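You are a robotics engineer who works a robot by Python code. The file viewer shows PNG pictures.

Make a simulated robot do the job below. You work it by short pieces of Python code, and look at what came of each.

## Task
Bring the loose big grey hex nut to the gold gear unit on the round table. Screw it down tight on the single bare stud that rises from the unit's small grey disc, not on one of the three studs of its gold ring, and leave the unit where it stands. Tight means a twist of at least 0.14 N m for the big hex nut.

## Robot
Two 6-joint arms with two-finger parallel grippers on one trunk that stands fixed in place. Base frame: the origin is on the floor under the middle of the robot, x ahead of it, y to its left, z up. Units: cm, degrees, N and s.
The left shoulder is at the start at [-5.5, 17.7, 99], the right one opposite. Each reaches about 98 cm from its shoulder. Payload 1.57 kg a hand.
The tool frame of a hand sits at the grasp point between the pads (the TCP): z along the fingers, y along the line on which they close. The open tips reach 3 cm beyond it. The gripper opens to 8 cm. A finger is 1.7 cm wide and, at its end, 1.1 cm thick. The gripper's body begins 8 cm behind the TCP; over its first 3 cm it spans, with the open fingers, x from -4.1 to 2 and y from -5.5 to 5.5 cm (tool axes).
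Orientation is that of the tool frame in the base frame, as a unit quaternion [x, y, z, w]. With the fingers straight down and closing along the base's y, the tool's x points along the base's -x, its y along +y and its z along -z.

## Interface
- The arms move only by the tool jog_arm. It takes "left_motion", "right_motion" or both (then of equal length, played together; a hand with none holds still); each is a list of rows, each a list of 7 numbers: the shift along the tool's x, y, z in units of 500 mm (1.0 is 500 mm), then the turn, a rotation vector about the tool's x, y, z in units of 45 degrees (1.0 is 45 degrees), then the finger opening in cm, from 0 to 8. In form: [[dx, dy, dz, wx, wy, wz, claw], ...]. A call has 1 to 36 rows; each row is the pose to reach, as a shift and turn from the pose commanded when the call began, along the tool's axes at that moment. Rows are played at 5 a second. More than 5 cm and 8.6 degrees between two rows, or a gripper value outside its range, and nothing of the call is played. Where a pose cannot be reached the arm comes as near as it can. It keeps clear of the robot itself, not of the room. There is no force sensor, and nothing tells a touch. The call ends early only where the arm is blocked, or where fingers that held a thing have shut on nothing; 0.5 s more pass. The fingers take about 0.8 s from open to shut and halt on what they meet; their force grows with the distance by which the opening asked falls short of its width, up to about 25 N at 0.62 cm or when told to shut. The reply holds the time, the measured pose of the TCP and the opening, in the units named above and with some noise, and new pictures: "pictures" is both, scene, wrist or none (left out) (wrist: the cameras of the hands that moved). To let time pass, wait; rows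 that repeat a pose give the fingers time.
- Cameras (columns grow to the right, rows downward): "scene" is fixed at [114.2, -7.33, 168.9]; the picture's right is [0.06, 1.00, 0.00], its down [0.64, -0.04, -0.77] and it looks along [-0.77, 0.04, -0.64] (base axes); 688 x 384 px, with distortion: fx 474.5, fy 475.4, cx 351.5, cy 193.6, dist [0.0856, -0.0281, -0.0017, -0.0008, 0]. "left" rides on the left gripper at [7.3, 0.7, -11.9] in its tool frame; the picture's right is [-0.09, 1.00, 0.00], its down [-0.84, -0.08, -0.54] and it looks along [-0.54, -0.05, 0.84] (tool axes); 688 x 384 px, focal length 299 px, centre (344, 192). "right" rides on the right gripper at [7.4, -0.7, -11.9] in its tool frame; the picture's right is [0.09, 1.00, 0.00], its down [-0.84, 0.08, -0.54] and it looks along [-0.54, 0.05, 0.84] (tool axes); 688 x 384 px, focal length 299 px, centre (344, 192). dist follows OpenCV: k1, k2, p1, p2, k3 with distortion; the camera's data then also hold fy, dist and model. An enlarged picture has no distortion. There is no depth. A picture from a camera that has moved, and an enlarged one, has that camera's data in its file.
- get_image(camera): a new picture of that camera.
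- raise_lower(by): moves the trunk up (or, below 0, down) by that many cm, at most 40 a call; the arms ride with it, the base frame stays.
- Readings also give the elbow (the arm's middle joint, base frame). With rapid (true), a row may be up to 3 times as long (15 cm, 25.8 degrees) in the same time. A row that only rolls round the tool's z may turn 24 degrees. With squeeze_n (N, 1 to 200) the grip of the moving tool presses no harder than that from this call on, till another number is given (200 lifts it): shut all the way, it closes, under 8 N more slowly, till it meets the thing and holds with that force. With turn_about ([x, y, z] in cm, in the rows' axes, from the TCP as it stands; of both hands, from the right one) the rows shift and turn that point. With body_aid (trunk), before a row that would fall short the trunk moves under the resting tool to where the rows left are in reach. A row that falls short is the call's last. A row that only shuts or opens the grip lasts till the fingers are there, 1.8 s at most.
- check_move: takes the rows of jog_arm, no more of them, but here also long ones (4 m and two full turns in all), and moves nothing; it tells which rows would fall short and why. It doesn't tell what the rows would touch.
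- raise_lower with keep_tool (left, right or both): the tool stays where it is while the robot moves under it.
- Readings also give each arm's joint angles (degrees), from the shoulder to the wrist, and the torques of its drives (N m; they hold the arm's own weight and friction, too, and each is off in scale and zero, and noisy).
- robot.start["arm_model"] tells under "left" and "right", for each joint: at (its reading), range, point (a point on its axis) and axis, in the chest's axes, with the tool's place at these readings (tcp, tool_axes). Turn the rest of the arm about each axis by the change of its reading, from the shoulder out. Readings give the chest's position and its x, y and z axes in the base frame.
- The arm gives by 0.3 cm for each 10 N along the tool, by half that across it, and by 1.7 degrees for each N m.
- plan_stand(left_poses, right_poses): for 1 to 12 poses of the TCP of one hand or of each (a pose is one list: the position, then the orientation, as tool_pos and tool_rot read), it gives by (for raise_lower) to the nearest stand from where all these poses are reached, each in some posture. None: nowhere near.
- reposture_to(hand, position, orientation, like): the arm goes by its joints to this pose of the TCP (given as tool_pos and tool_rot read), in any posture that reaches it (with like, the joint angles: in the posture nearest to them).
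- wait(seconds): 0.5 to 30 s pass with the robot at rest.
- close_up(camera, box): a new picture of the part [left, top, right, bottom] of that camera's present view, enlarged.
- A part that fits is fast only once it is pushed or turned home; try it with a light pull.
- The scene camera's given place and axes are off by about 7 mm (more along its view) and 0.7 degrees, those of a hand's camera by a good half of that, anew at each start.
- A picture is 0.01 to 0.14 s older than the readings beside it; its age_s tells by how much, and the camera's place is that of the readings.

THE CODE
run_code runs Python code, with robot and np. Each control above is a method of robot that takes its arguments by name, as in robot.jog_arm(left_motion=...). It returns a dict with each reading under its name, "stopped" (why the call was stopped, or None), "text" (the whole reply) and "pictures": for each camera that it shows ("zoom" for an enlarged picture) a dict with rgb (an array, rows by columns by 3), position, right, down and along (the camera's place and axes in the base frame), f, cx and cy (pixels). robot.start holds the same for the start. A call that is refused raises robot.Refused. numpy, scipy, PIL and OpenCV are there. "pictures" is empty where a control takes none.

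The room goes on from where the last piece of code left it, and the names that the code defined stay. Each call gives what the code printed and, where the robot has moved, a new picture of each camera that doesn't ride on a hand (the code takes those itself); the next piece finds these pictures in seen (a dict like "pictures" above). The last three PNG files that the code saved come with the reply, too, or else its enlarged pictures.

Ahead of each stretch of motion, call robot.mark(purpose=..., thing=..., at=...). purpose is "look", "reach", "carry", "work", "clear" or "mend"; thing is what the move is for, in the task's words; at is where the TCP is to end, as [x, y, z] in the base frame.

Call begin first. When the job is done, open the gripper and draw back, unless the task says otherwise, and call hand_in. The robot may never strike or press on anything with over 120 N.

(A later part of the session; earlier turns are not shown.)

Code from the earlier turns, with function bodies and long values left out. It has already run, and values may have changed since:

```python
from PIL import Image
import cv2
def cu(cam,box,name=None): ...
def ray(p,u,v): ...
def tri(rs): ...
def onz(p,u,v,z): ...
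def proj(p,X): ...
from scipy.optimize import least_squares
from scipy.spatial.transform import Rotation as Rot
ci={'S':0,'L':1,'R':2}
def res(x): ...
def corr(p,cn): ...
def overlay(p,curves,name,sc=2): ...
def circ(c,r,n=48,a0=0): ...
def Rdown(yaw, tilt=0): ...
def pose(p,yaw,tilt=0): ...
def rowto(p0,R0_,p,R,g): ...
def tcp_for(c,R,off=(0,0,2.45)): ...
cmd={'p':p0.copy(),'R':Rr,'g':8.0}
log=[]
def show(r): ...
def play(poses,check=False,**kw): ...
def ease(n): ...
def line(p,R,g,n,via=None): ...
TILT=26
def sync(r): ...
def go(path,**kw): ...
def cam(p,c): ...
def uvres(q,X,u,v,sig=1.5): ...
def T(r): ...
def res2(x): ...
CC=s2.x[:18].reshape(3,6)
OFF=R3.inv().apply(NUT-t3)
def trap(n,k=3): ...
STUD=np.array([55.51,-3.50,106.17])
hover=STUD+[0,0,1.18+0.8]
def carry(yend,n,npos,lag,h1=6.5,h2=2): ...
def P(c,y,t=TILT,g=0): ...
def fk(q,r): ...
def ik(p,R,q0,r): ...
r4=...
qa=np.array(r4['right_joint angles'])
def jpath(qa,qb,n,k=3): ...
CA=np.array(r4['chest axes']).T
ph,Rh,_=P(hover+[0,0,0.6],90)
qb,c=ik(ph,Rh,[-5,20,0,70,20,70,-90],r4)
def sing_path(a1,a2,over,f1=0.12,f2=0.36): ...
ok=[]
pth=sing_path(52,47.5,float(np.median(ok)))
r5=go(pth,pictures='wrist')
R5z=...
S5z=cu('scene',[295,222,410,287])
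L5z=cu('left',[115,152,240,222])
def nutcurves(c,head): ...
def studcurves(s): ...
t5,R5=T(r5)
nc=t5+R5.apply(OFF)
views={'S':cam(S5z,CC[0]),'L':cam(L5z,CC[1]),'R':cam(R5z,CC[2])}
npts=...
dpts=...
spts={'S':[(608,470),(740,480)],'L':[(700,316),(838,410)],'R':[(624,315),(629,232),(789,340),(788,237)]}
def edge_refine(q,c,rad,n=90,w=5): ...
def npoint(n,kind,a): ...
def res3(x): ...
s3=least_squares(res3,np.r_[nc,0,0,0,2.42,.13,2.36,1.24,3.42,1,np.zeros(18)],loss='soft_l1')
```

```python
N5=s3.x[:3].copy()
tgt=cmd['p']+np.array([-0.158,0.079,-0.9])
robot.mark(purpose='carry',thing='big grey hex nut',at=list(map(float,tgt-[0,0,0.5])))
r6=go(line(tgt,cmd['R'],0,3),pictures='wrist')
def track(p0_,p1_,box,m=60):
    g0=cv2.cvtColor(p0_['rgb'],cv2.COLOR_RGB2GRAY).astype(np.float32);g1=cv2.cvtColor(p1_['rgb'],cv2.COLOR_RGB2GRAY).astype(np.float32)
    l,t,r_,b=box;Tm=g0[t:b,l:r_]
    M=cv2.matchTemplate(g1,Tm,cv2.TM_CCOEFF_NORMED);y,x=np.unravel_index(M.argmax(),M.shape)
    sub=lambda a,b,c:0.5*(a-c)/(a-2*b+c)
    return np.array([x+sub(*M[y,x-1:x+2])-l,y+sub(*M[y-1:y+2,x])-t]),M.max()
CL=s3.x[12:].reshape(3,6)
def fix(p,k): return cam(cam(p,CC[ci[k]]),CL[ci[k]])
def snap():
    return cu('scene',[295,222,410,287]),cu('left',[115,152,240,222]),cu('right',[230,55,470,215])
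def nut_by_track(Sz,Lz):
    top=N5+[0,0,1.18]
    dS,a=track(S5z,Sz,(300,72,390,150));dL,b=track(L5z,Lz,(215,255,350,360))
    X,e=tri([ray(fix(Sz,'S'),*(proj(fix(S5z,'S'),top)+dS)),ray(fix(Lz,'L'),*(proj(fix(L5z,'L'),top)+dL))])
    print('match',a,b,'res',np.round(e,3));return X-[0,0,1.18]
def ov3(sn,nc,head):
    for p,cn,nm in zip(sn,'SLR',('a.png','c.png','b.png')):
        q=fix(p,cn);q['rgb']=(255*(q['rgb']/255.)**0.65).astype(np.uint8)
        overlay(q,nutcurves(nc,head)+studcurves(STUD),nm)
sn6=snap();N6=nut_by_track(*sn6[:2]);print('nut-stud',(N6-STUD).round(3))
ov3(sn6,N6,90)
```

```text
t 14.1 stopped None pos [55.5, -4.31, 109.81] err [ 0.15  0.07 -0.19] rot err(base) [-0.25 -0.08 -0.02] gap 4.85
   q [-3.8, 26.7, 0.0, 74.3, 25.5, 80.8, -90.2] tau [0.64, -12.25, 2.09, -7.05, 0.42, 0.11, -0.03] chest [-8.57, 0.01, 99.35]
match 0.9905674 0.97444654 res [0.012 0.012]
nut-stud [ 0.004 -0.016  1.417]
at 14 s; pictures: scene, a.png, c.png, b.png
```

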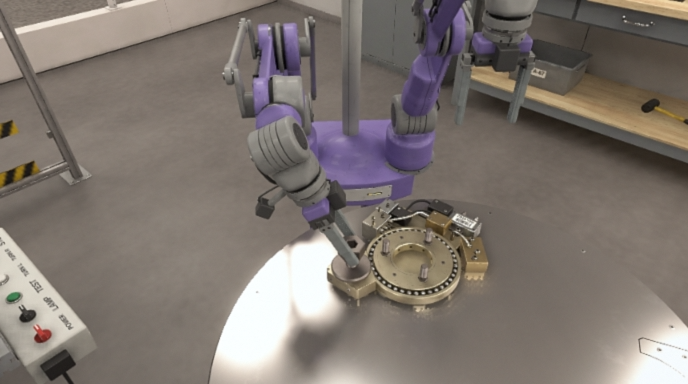

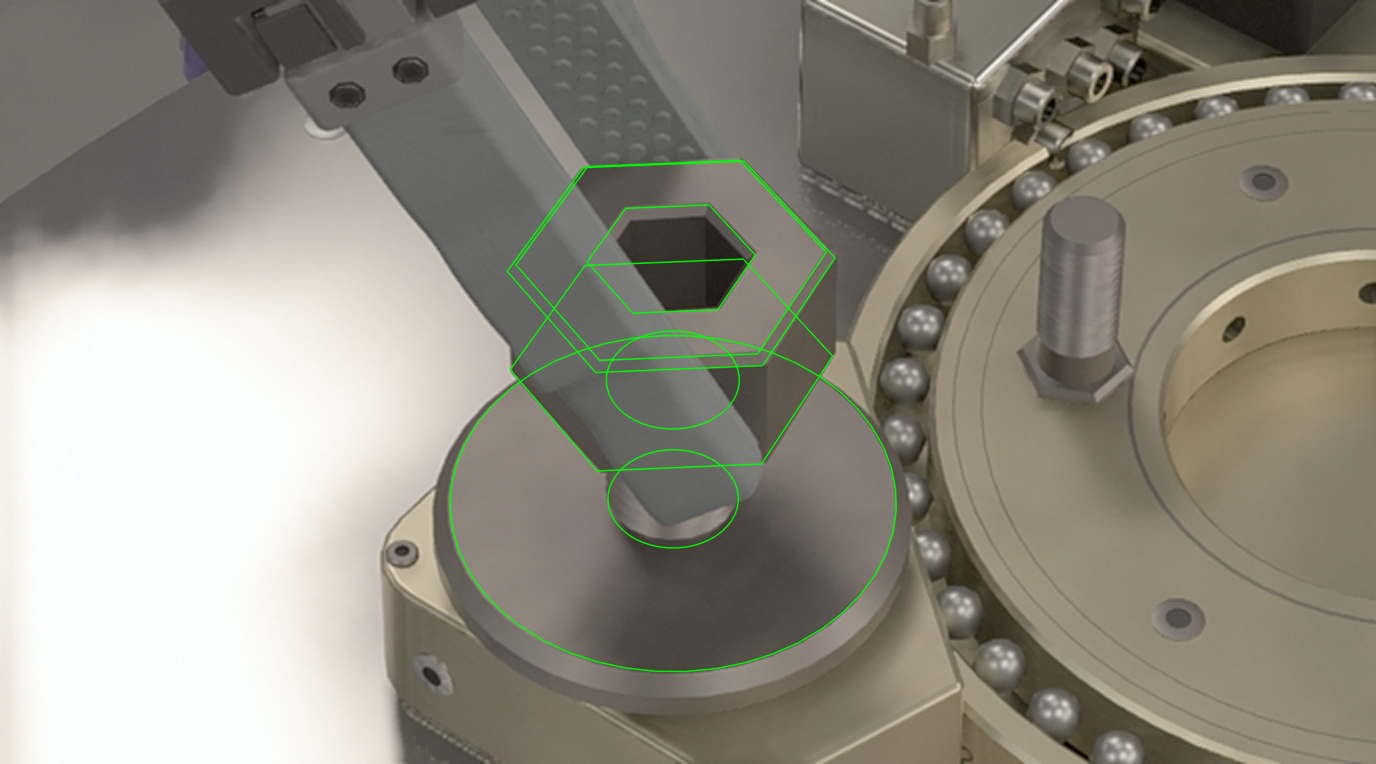

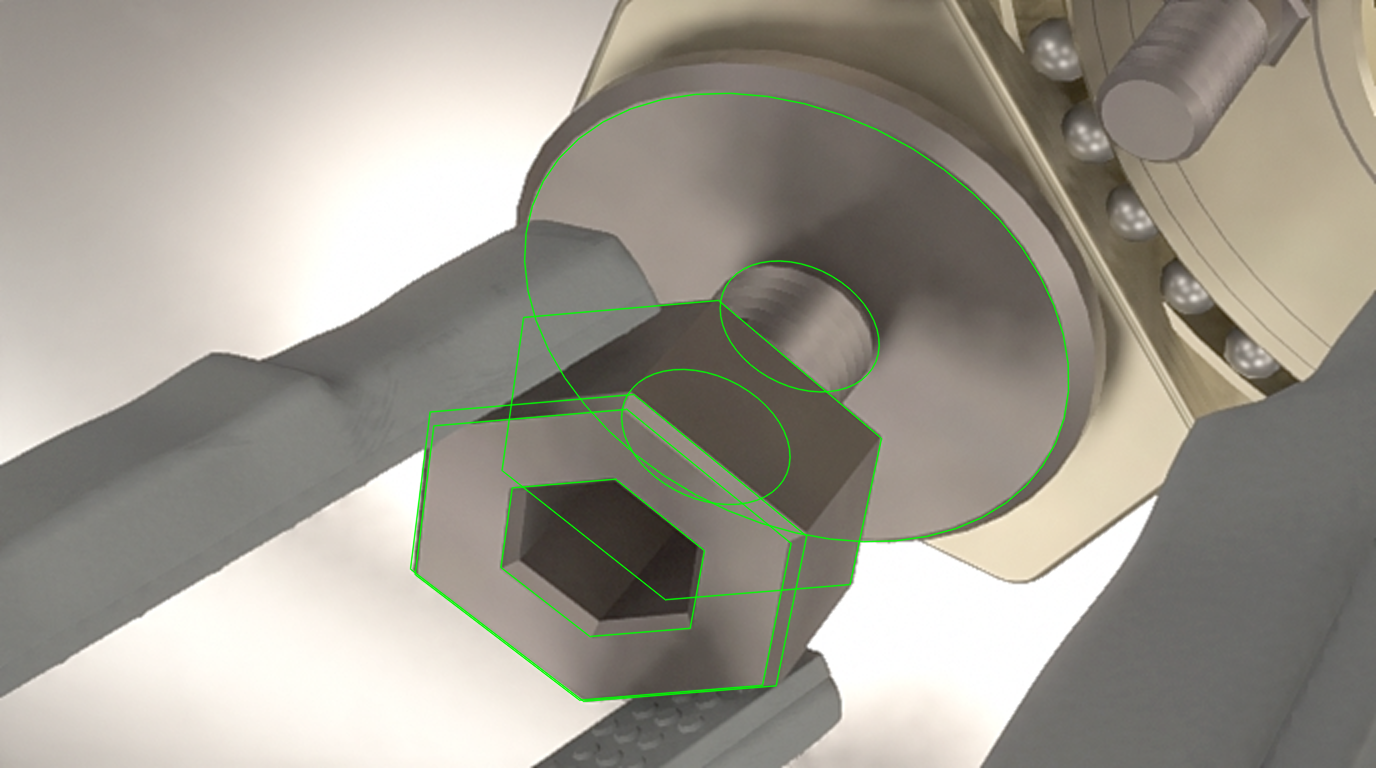

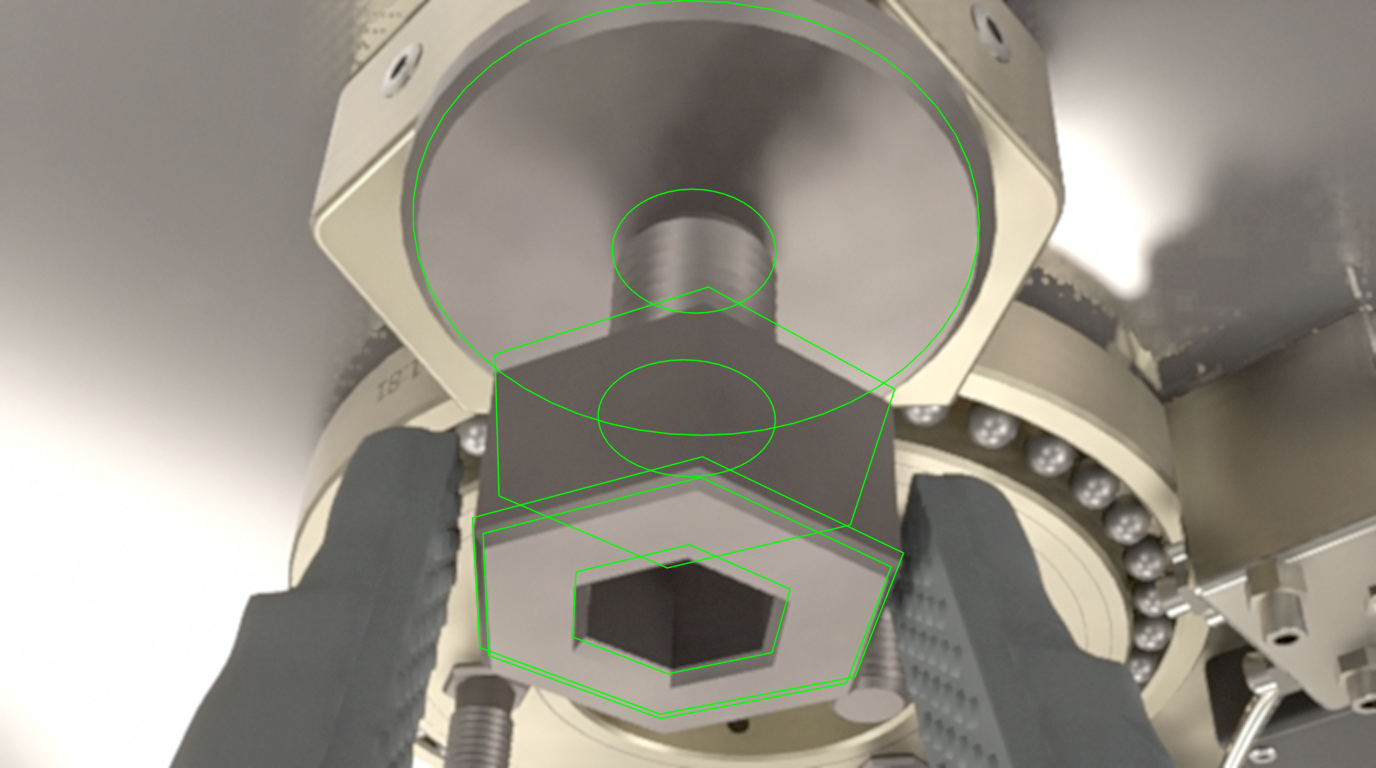

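```python
cmd6=dict(cmd)
r7=go(line(cmd['p']+[0,0.01,-0.6],cmd['R'],0,3),pictures='wrist')
sn7=snap();N7=nut_by_track(*sn7[:2]);print('nut-stud',(N7-STUD).round(3))
print('nut in hand',track(sn6[2],sn7[2],(260,230,430,355)))
Image.fromarray(np.vstack([s_['rgb'] for s_ in sn7])).save('a.png')
```

```text
t 14.8 stopped None pos [55.43, -4.35, 109.66] err [0.08 0.02 0.26] rot err(base) [-0.25 -0.08 -0.02] gap 4.85
   q [-3.8, 26.8, 0.0, 74.7, 25.5, 80.8, -90.1] tau [0.29, -11.09, 2.15, -3.66, -0.53, 0.94, 0.0] chest [-8.58, 0.01, 99.37]
match 0.9893428 0.9797209 res [0.023 0.023]
nut-stud [-0.009 -0.008  1.236]
nut in hand (array([0.28918222, 0.08236993]), np.float32(0.98774666))
at 15 s; pictures: scene, a.png
```

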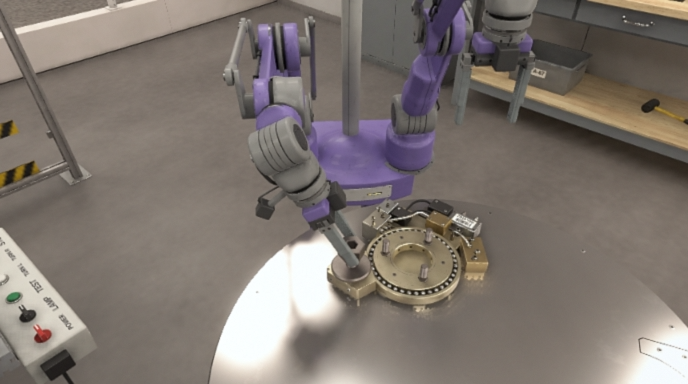

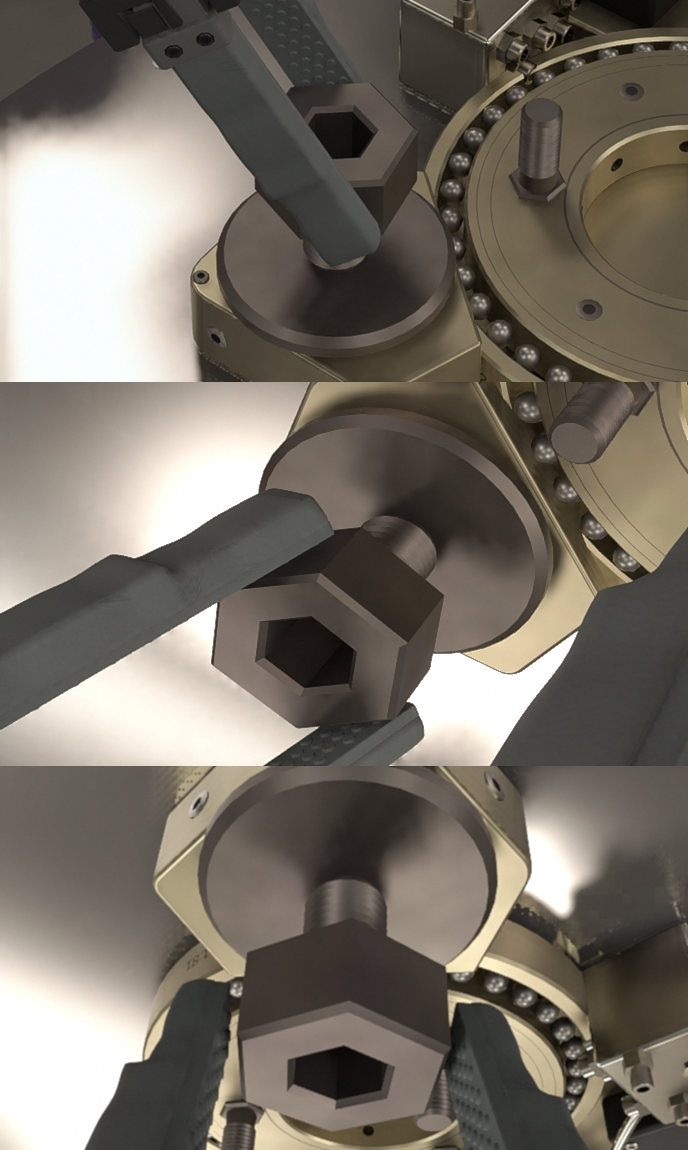

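```python
OFF2=Rdown(90,TILT).inv().apply([0.02,0.88,-2.28])
piv=cmd['p']+cmd['R'].apply(OFF2);print(piv,OFF2)
path=[]
for s_ in trap(17,3):
    R=Rdown(90-120*s_,TILT);path.append((tcp_for(piv,R,OFF2),R,0))
robot.mark(purpose='work',thing='big grey hex nut',at=list(map(float,path[-1][0])))
r8=go(path,pictures='wrist')
sn8=snap()
print('nut in hand',track(sn6[2],sn8[2],(260,230,430,355)))
ov3(sn8,N7,-30)
```

```text
[ 55.372       -3.4930661  107.12196852] [ 0.20854745 -0.02        2.43501703]
t 18.5 stopped None pos [54.65, -2.97, 109.72] err [0.03 0.07 0.32] rot err(base) [-0.19 -0.15  0.22] gap 4.85
   q [-22.7, 15.8, 0.0, 81.8, -25.7, 67.4, 58.7] tau [0.41, -10.32, 2.05, -4.93, -0.08, -0.03, -0.08] chest [-8.6, 0.03, 99.35]
nut in hand (array([ 0.8246917 , -1.02910113]), np.float32(0.80779046))
at 18 s; pictures: scene, a.png, c.png, b.png
```

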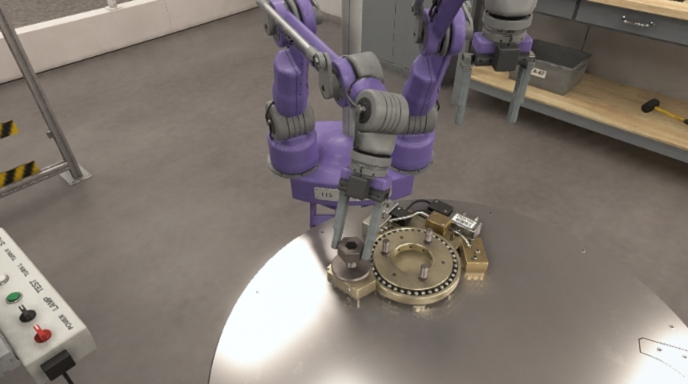

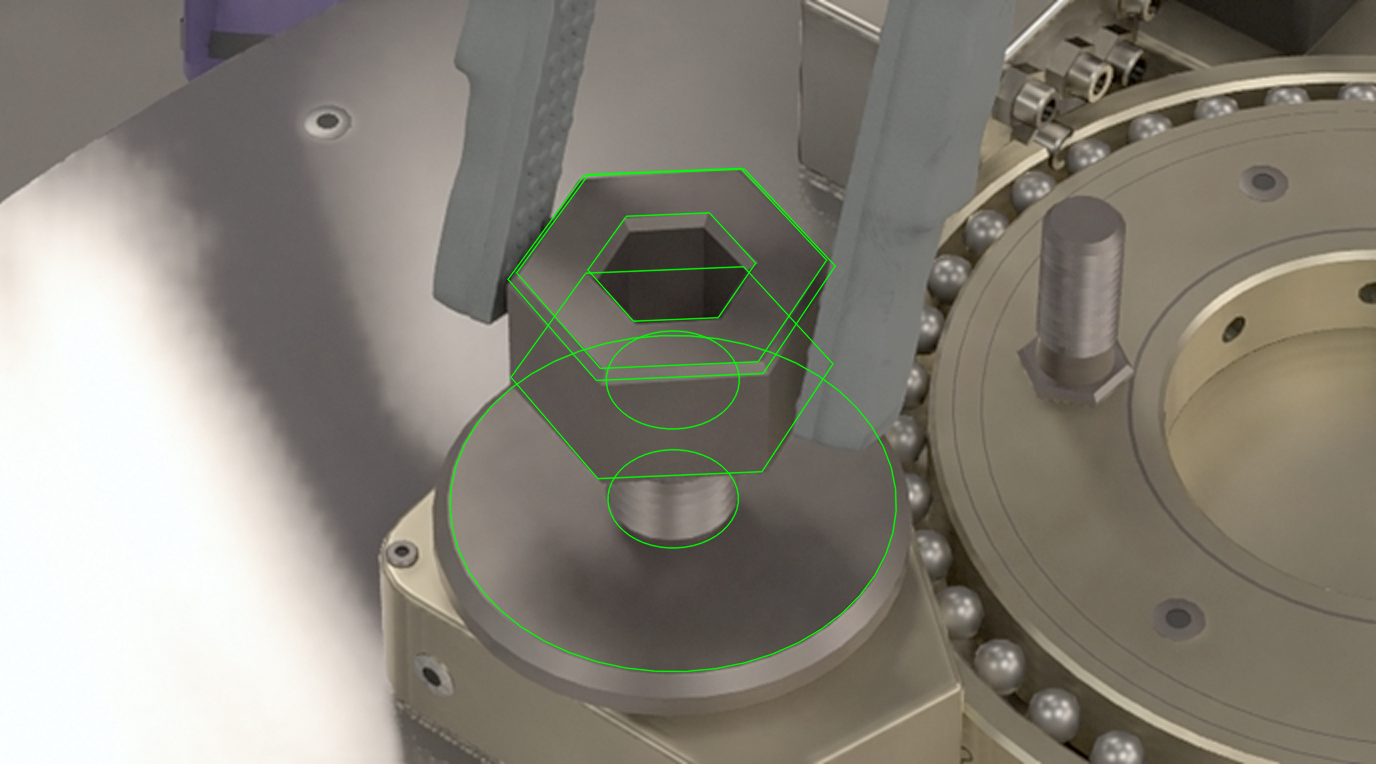

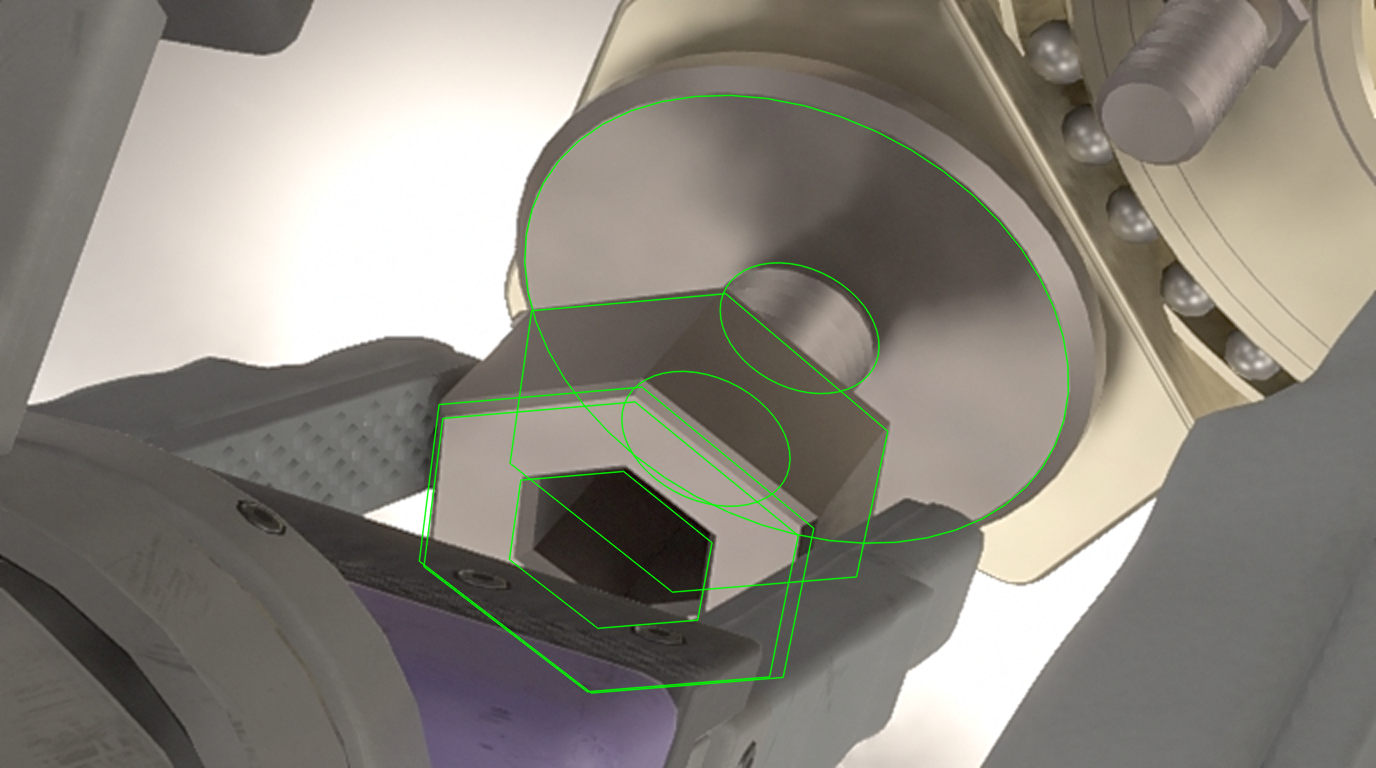

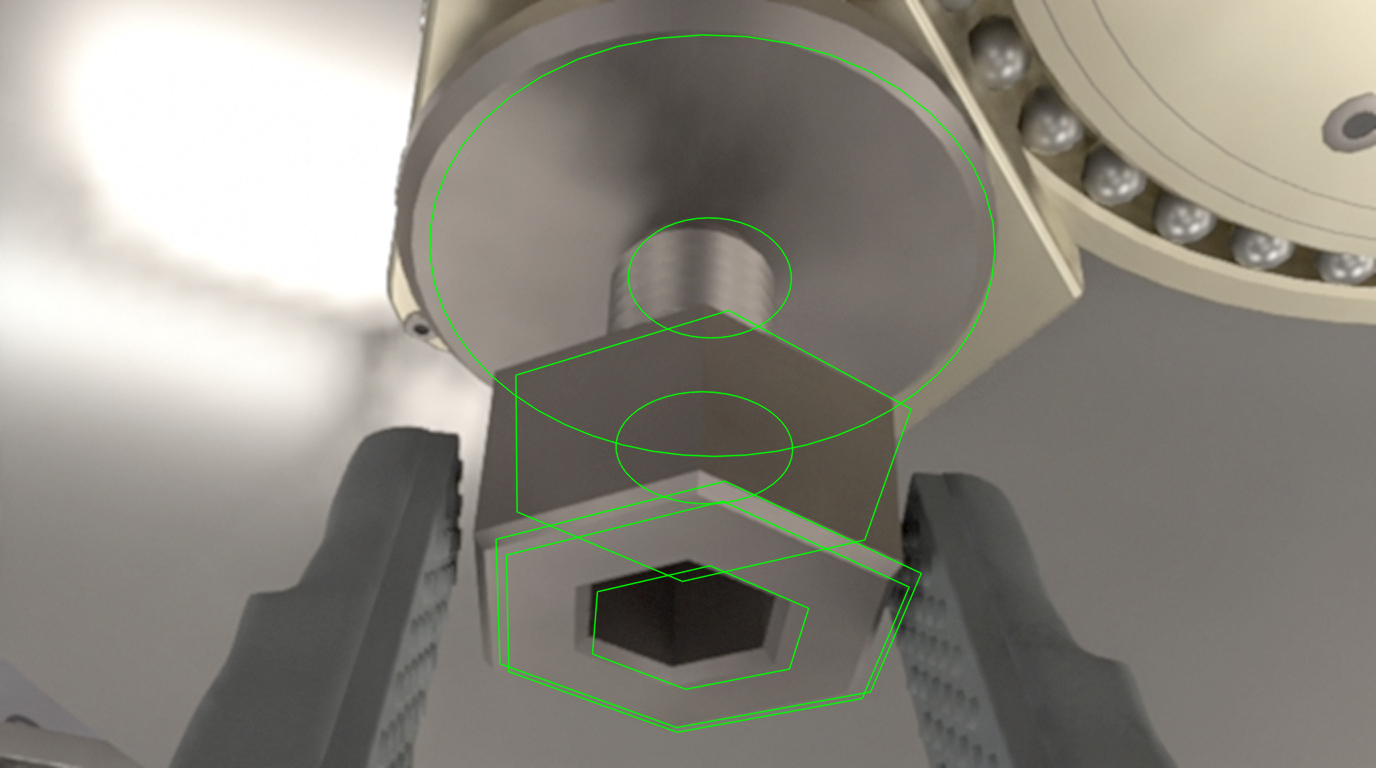

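```python
from scipy.ndimage import map_coordinates
from scipy.optimize import minimize
def nut_edges(c,head,campos):
    segs=[]
    def ring(rad,z): return circ(np.array(c)+[0,0,z],rad,6,head)
    t,o,b,h=ring(2.27,1.186),ring(2.426,1.03),ring(2.426,-1.03),ring(1.249,1.186)
    for i in range(6):
        j=(i+1)%6;a=np.radians(head+60*i+30);nrm=np.array([np.cos(a),np.sin(a),0])
        v=campos-np.array(c);v/=np.linalg.norm(v)
        segs.append((h[i],h[j]))
        if nrm@v>0.1: segs+=[(t[i],t[j]),(o[i],o[j]),(b[i],b[j]),(o[i],b[i]),(o[j],b[j])]
        else: segs.append((o[i],o[j]))
    return np.array(segs)
def grads(p,sg):
    g=cv2.GaussianBlur(np.sqrt(cv2.cvtColor(p['rgb'],cv2.COLOR_RGB2GRAY).astype(np.float32)),(0,0),sg)
    return np.gradient(g)
def score(q,G,c,head):
    sg=nut_edges(c,head,q['position']);A=proj(q,sg[:,0]);Bq=proj(q,sg[:,1]);d=Bq-A;n=np.c_[-d[:,1],d[:,0]]/np.linalg.norm(d,axis=1)[:,None]
    s_=np.linspace(.1,.9,12);Pp=A[:,None]+d[:,None]*s_[None,:,None]
    gy=map_coordinates(G[0],[Pp[...,1]-.25,Pp[...,0]-.25],order=1);gx=map_coordinates(G[1],[Pp[...,1]-.25,Pp[...,0]-.25],order=1)
    return np.sqrt(np.abs(gx*n[:,0:1]+gy*n[:,1:2])+0.02).sum()
def fitnut(sn,c,head,free=True):
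    qs=[fix(sn[0],'S'),fix(sn[1],'L')];x=np.r_[c,head].astype(float)
    for sg in (2.5,1.2):
        Gs=[grads(q,sg) for q in qs];sc=np.array([.05,.05,.05,1.5])*np.array([free,free,1,1])
        f=lambda d:-sum(score(q,G,(x+d*sc)[:3],(x+d*sc)[3]) for q,G in zip(qs,Gs))
        m=minimize(f,np.zeros(4),method='Nelder-Mead',options={'initial_simplex':np.r_[np.zeros((1,4)),np.eye(4)],'xatol':.02,'fatol':.01});x=x+m.x*sc
    return np.r_[x[:3]-STUD,x[3]].round(3)
print(fitnut(sn6,N6,90),fitnut(sn7,N7,90),fitnut(sn8,N7,90))
```

```text
[ 2.0000e-03 -1.0000e-02  1.4280e+00  9.1065e+01] [-1.6000e-02  2.0000e-03  1.2410e+00  9.1163e+01] [-2.6000e-02  1.3000e-02  1.1540e+00  9.1489e+01]
at 18 s; pictures: none, as the robot has not moved
```

```python
np.set_printoptions(suppress=True)
robot.mark(purpose='work',thing='big grey hex nut',at=list(map(float,cmd['p']+[0,0,0.47])))
r9=go(line(cmd['p']+[0,0,0.47],cmd['R'],0,2),pictures='wrist')
sn9=snap();print(fitnut(sn9,N7,91))
Image.fromarray(np.vstack([s_['rgb'] for s_ in sn9])).save('a.png')
```

```text
t 19.1 stopped None pos [54.65, -2.97, 109.72] err [ 0.03  0.07 -0.15] rot err(base) [-0.03 -0.19  0.03] gap 4.85
   q [-22.7, 15.8, 0.0, 81.7, -25.7, 67.4, 58.8] tau [1.46, -10.81, 2.01, -8.41, -1.5, -1.51, 0.02] chest [-8.58, 0.02, 99.34]
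[-0.022  0.005  1.163 91.072]
at 19 s; pictures: scene, a.png
```

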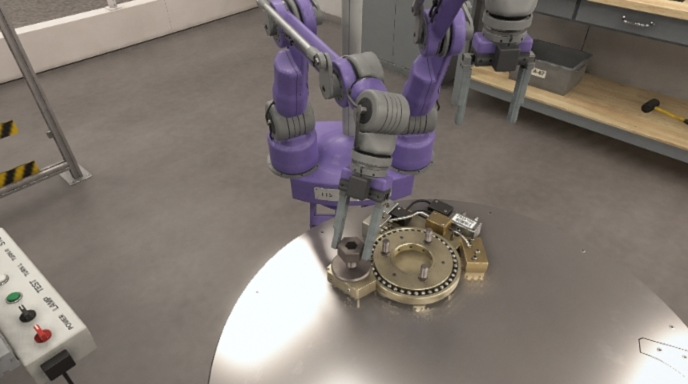

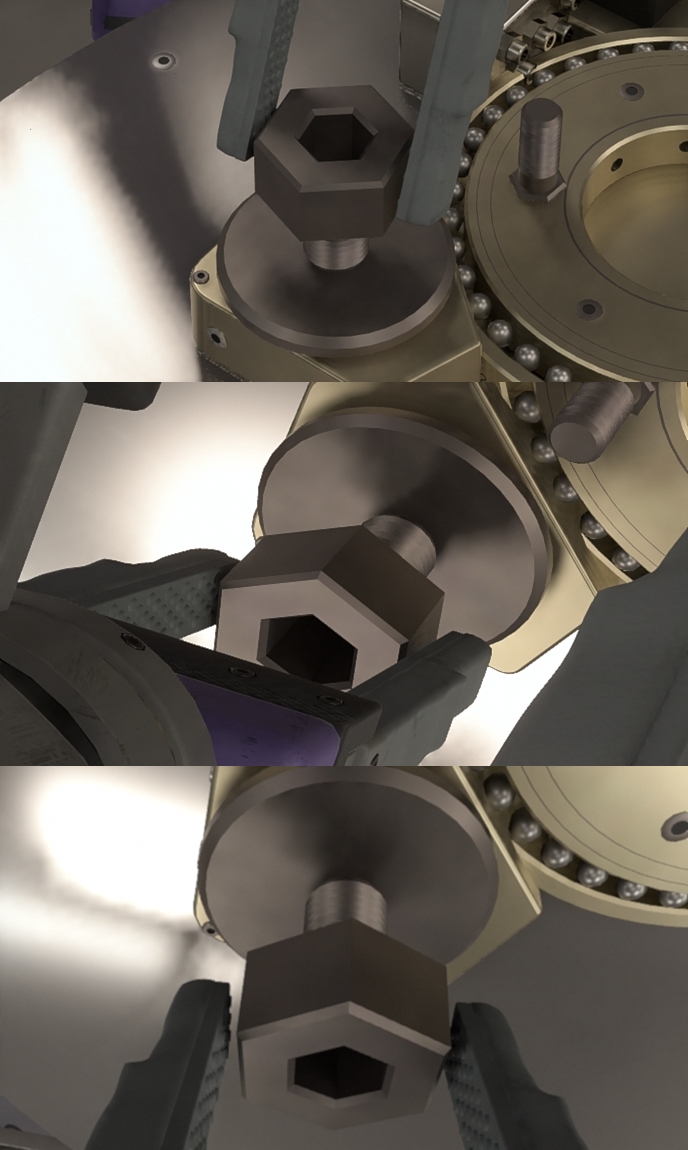

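```python
AX=np.array([55.35,-3.485]);zc=107.45;OPEN=6.6
pv0=cmd['p']+cmd['R'].apply(OFF2)
path=[(cmd['p'],cmd['R'],OPEN)]
for s_,y in zip((.14,.4,.66,.88,1),(-29,-26,-22,-16.5,-9)):
    R=Rdown(y,TILT*(1-s_));off=OFF2*(1-s_)+np.array([0,0,2.3])*s_
    path.append((tcp_for(pv0*(1-s_)+np.r_[AX,zc]*s_,R,off),R,OPEN))
pt=np.r_[AX,zc+2.3]
for y in (7,29,52,75,98,120,139,150.5): path.append((pt,Rdown(y),OPEN))
def unwrap_rows(poses):
    rows=[];prev=np.zeros(3)
    for p,R,g in poses:
        v=(cmd['R'].inv()*R).as_rotvec();a=np.linalg.norm(v)
        if a>1e-9:
            v=min([v/a*(a+k*2*np.pi) for k in(-1,0,1)],key=lambda w:np.linalg.norm(w-prev))
        prev=v
        rows.append([float(x) for x in list(cmd['R'].inv().apply(np.array(p)-cmd['p'])/50)+list(np.degrees(v)/45)+[g]])
    return rows
def play(poses,check=False,**kw):
    rows=unwrap_rows(poses)
    if check: return robot.check_move(right_motion=rows)['text']
    r=robot.jog_arm(right_motion=rows,**kw)
    cmd['p'],cmd['R'],cmd['g']=np.array(poses[-1][0],float),poses[-1][1],poses[-1][2]
    log.append(r);show(r)
    if r['stopped'] or 'short' in r['text']: print(r['text'])
    return r
robot.mark(purpose='reach',thing='big grey hex nut',at=list(map(float,pt)))
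r10=go(path,pictures='wrist')
if r10:
    sn10=snap();print(fitnut(sn10,N7,91))
    print('nut in hand',r10['text'])
    Image.fromarray(np.vstack([s_['rgb'] for s_ in sn10])).save('a.png')
```

```text
t 22.6 stopped None pos [55.51, -3.41, 109.54] err [ 0.16  0.07 -0.21] rot err(base) [0.03 0.11 0.07] gap 6.55
   q [-14.3, 32.0, 0.0, 67.6, -2.0, 82.1, -136.0] tau [-0.62, -12.97, 1.93, -6.32, -0.13, -0.04, 0.02] chest [-8.57, 0.0, 99.35]
[-0.021  0.009  1.169 91.092]
nut in hand clock: 22.6
left_tool_pos: [43.13, 20.28, 128.17]
left_tool_rot: [-0.001, 1.0, 0.0, 0.0]
left_finger_gap: 7.98
left_joint angles: [3.7, 21.4, 0.0, 35.3, 0.5, 81.7, -3.8]
left_joint torques: [-1.57, -12.13, 0.28, -7.26, 0.09, 0.13, 0.0]
left_elbow: [11.29, 18.48, 128.9]
right_tool_pos: [55.51, -3.41, 109.54]
right_tool_rot: [0.967, -0.254, -0.001, 0.0]
right_finger_gap: 6.55
right_joint angles: [-14.3, 32.0, 0.0, 67.6, -2.0, 82.1, -136.0]
right_joint torques: [-0.62, -12.97, 1.93, -6.32, -0.13, -0.04, 0.02]
right_elbow: [15.94, -13.07, 125.39]
right joints allow a turn about the tool's z of: [300.0, -30.0]
trunk travel left (down, up): [-27.2, 5.5]
chest position: [-8.57, 0.0, 99.35]
chest axes: [[0.9895, 0.0, -0.1442], [0.0, 1.0, 0.0], [0.1442, 0.0, 0.9895]]
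at 23 s; pictures: scene, a.png
```

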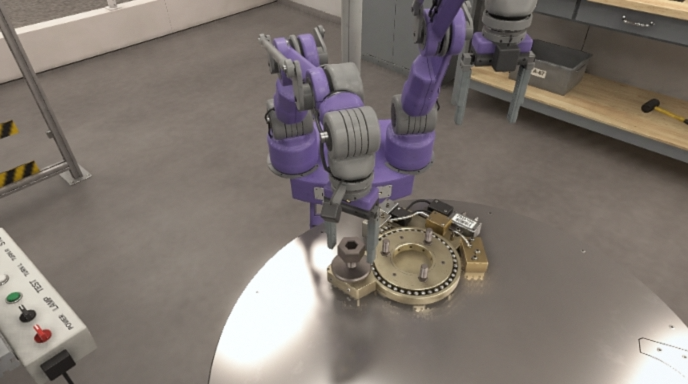

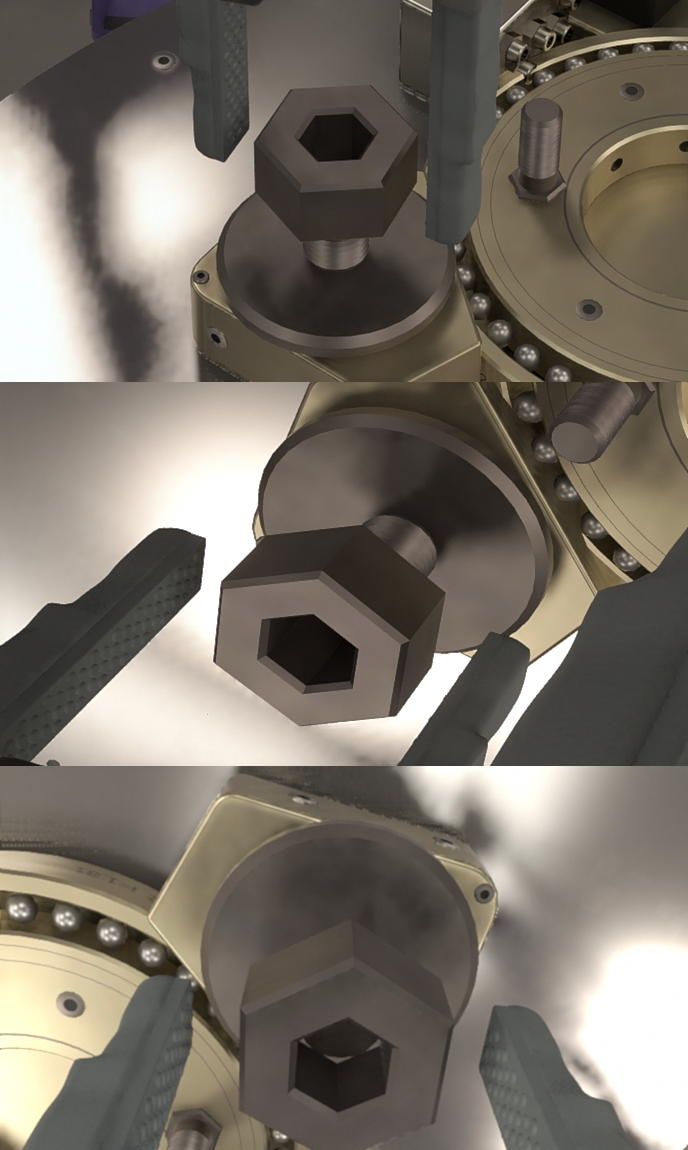

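```python
def fingers(t,R,g):
    return [t+R.apply([[.78,s*g/2,3],[-.78,s*g/2,3],[-.85,s*g/2,-1],[.85,s*g/2,-1]]) for s in(-1,1)]
N10=STUD+[-0.021,0.009,1.169]
tv=N10+[0,0,2.3]
for p,cn,nm in zip(sn10[:2],'SL',('a.png','c.png')):
    q=fix(p,cn);q['rgb']=(255*(q['rgb']/255.)**0.65).astype(np.uint8)
    overlay(q,fingers(tv,Rdown(150.5),6.55),nm)
t10,R10=T(r10)
q=cam(sn10[2],CC[2]);overlay(q,fingers(t10,R10,6.55)+nutcurves(t10-[0,0,2.3],151),'b.png');
```

```text
at 23 s; pictures: a.png, c.png, b.png
```

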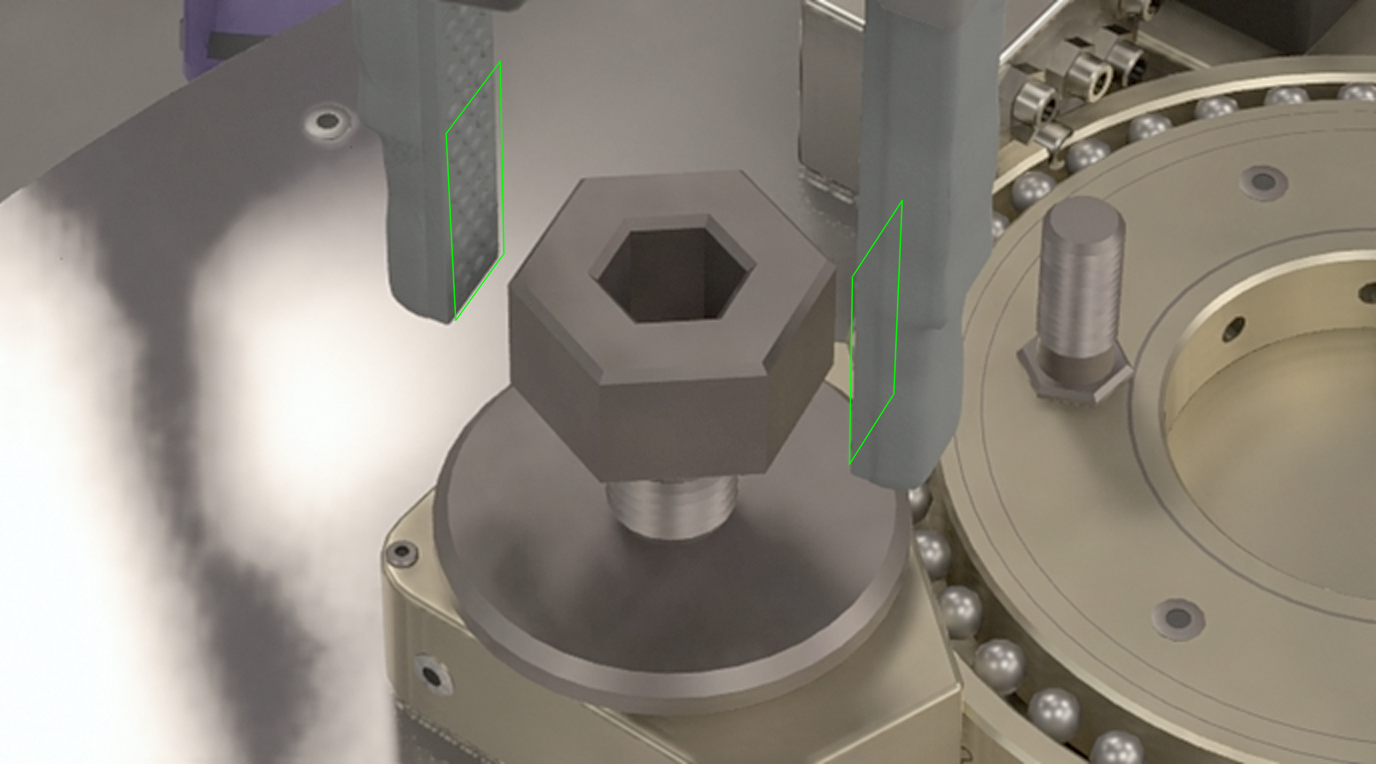

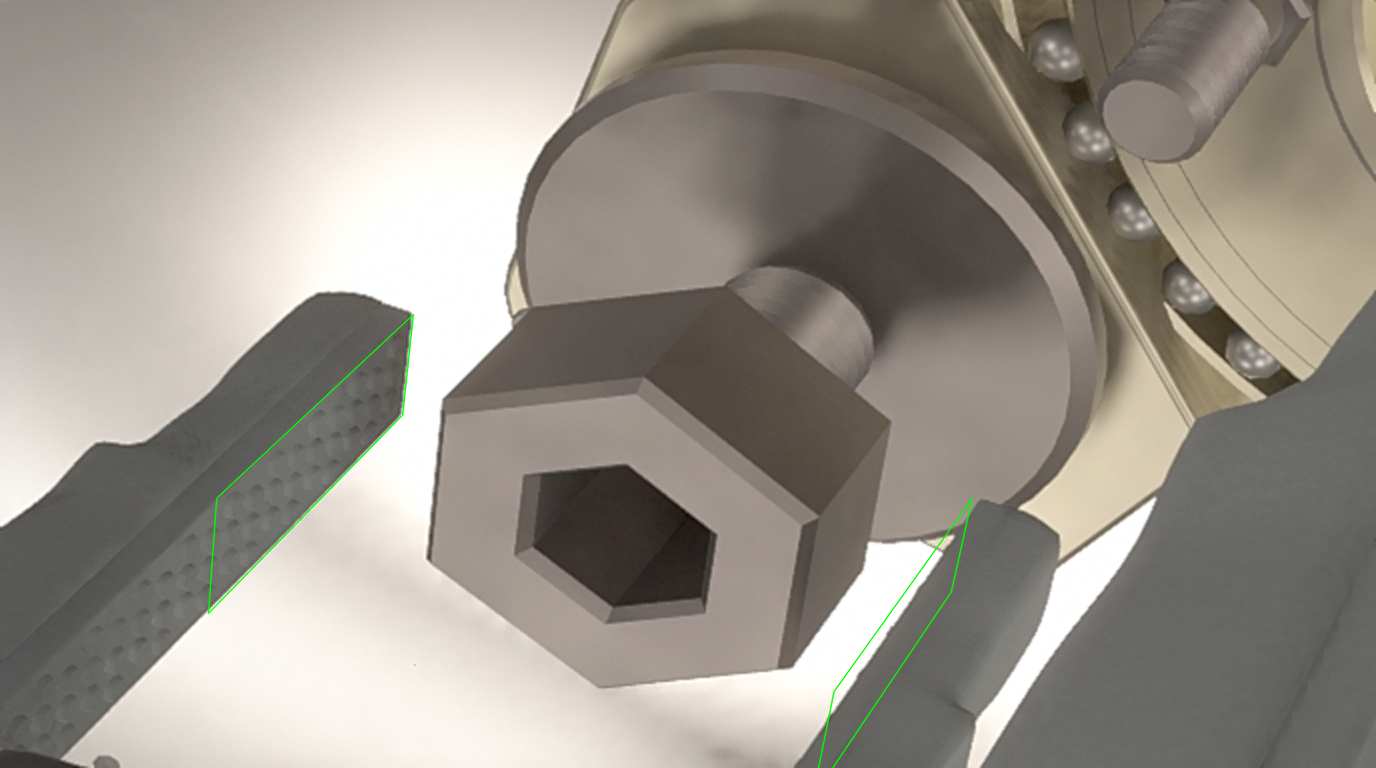

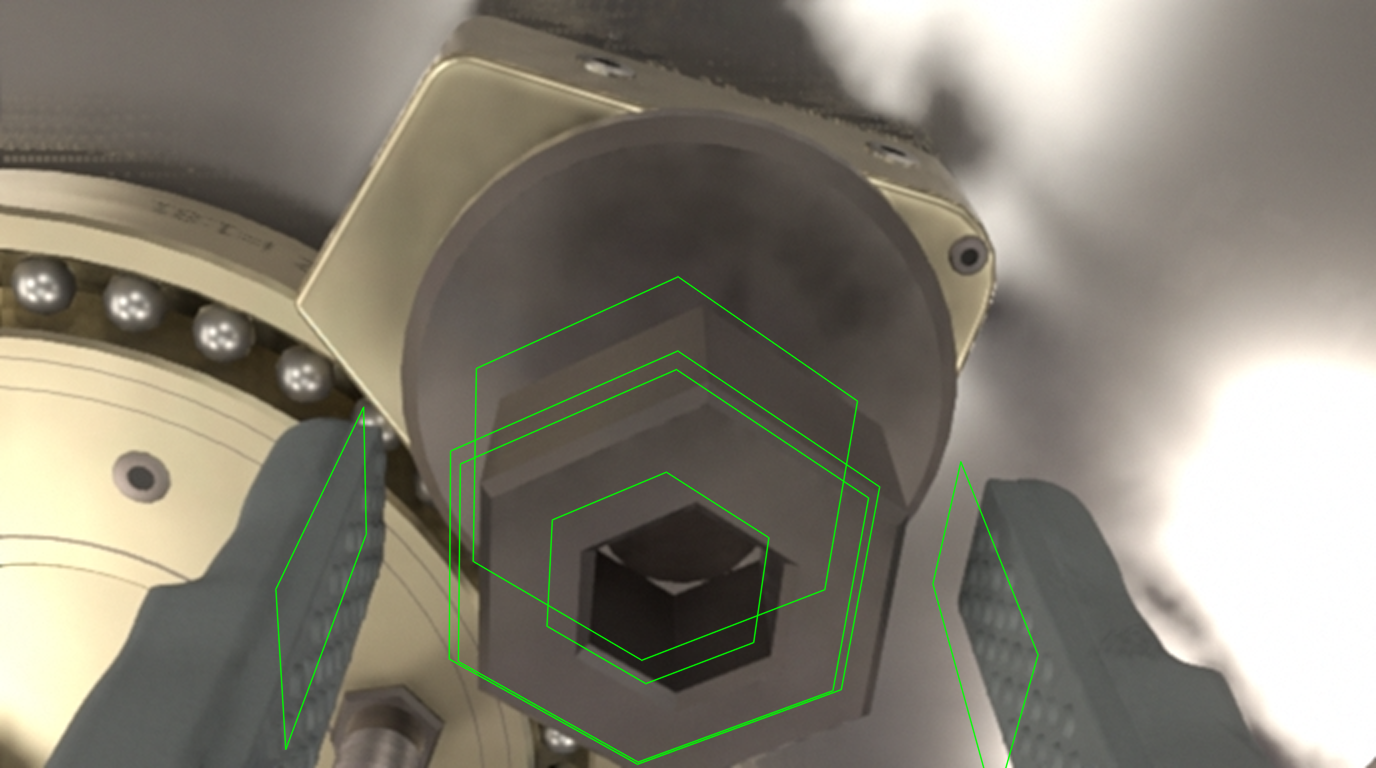

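```python
PITCH=0.25;Y0=150.5
prof=np.cumsum([12]+[23]*12+[12])
def stroke(p,y0,prof=prof,pitch=None):
    pitch=pitch or PITCH
    return [(p,Rdown(y0),0)]+[(p-[0,0,pitch*a/360],Rdown(y0-a),0) for a in prof]
def rewind(p,y0,prof=prof):
    return [(p,Rdown(y0),OPEN)]+[(p,Rdown(y0+a),OPEN) for a in prof]
path=stroke(cmd['p'],Y0)
robot.mark(purpose='work',thing='big grey hex nut',at=list(map(float,path[-1][0])))
r11=go(path,pictures='wrist')
if r11:
    sn11=snap();print(fitnut(sn11,N10-[0,0,.21],91))
    Image.fromarray(np.vstack([s_['rgb'] for s_ in sn11])).save('a.png')
```

```text
t 26.6 stopped None pos [55.42, -3.38, 109.35] err [ 0.07  0.1  -0.19] rot err(base) [-0.14  0.08 -0.12] gap 4.86
   q [-14.4, 31.8, 0.0, 68.1, -2.1, 82.1, 164.2] tau [1.45, -12.98, 2.62, -6.15, -0.49, 0.34, 0.03] chest [-8.56, 0.03, 99.35]
[-0.023  0.006  0.962 91.279]
at 27 s; pictures: scene, a.png
```

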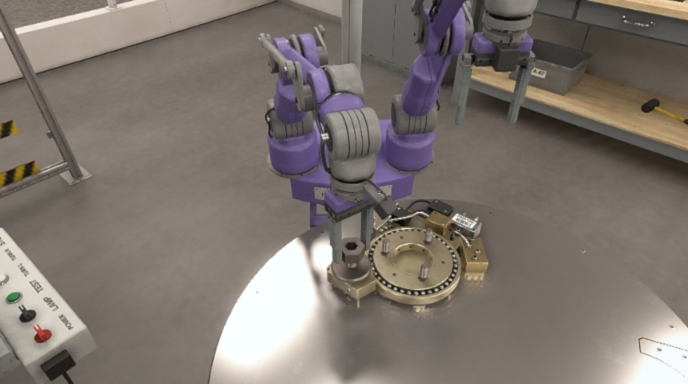

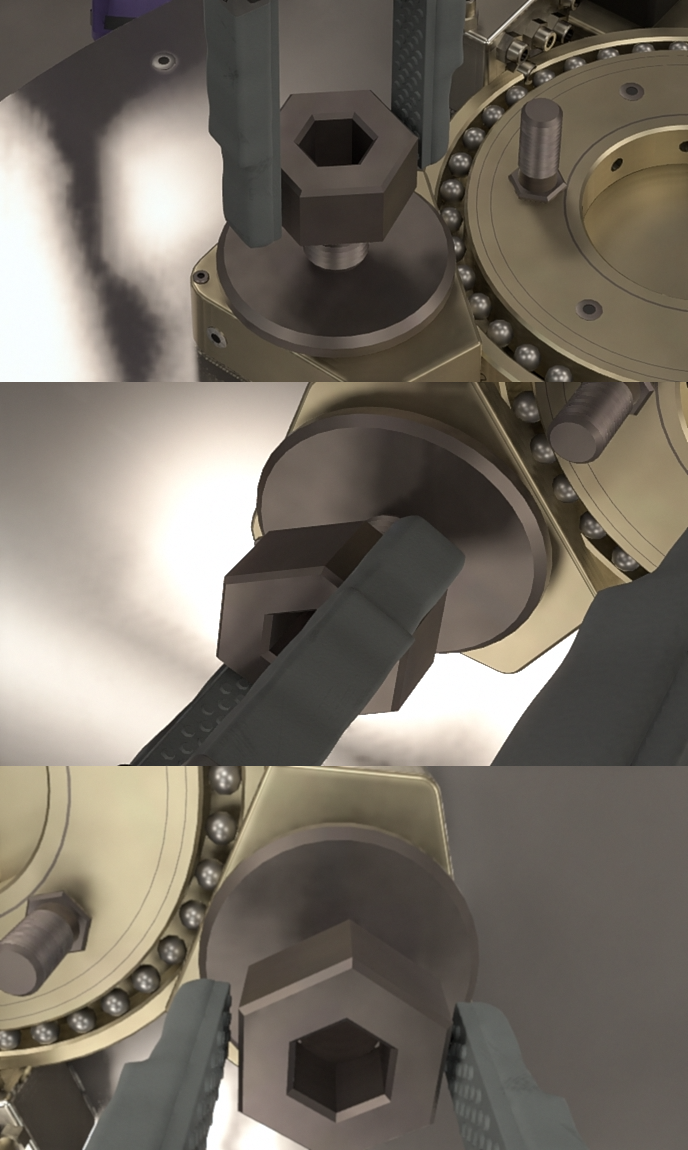

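```python
zn=0.962;hist=[]
def unit_shift(sn): return track(sn10[0],sn[0],(500,60,660,330))[0].round(1)
def cycle(**kw):
    global zn,snl,rl
    p=cmd['p'].copy()
    path=rewind(p,Y0-300)+stroke(p,Y0)
    robot.mark(purpose='work',thing='big grey hex nut',at=list(map(float,path[-1][0])))
    rl=go(path,pictures='wrist',**kw)
    if not rl: return False
    snl=snap();f=fitnut(snl,STUD+[-0.022,0.007,zn-0.208],91,free=False);us=unit_shift(snl)
    print('   nut',f,'drop',round(zn-f[2],3),'unit px',us)
    ok=abs(zn-f[2]-0.208)<0.05 and abs(f[3]-91)<3 and np.abs(us).max()<3 and not rl['stopped'] and abs(rl['right_finger_gap']-4.87)<0.1
    zn=f[2];hist.append((f,rl,snl));return ok
for i in range(4):
    if not cycle(squeeze_n=10): print('halt');break
Image.fromarray(np.vstack([s_['rgb'] for s_ in snl])).save('a.png')
```

```text
t 34.7 stopped None pos [55.45, -3.47, 109.36] err [0.1  0.01 0.03] rot err(base) [ 0.09 -0.33 -0.12] gap 4.86
   q [-14.3, 31.3, 0.0, 68.8, -2.0, 81.7, 164.1] tau [1.78, -13.32, 1.78, -6.53, -0.44, 0.32, -0.03] chest [-8.56, 0.02, 99.35]
   nut [-0.022  0.007  0.757 90.725] drop 0.205 unit px [-0. -0.]
t 42.8 stopped None pos [55.34, -3.39, 109.09] err [-0.01  0.09 -0.04] rot err(base) [-0.11 -0.03 -0.37] gap 4.86
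   q [-14.3, 31.5, 0.0, 69.1, -2.0, 82.0, 164.3] tau [1.73, -13.3, 1.9, -6.39, -0.61, 0.39, 0.04] chest [-8.56, 0.03, 99.35]
   nut [-0.022  0.007  0.548 90.276] drop 0.209 unit px [-0. -0.]
t 50.8 stopped None pos [55.47, -3.42, 108.93] err [0.12 0.06 0.01] rot err(base) [-0.11 -0.03 -0.23] gap 4.86
   q [-14.3, 31.3, 0.0, 69.6, -2.1, 81.9, 164.2] tau [1.39, -13.07, 2.23, -6.49, -0.43, 0.36, -0.08] chest [-8.56, 0.03, 99.35]
   nut [-0.022  0.007  0.34  90.789] drop 0.208 unit px [-0. -0.]
t 58.9 stopped None pos [55.47, -3.41, 108.56] err [ 0.12  0.07 -0.15] rot err(base) [ 0.    0.   -0.37] gap 4.86
   q [-14.3, 31.2, 0.0, 70.0, -2.0, 82.0, 164.3] tau [1.52, -12.97, 1.77, -6.21, -0.6, 0.3, 0.02] chest [-8.56, 0.03, 99.35]
   nut [-0.022  0.007  0.138 89.558] drop 0.202 unit px [-0. -0.]
at 59 s; pictures: scene, a.png
```

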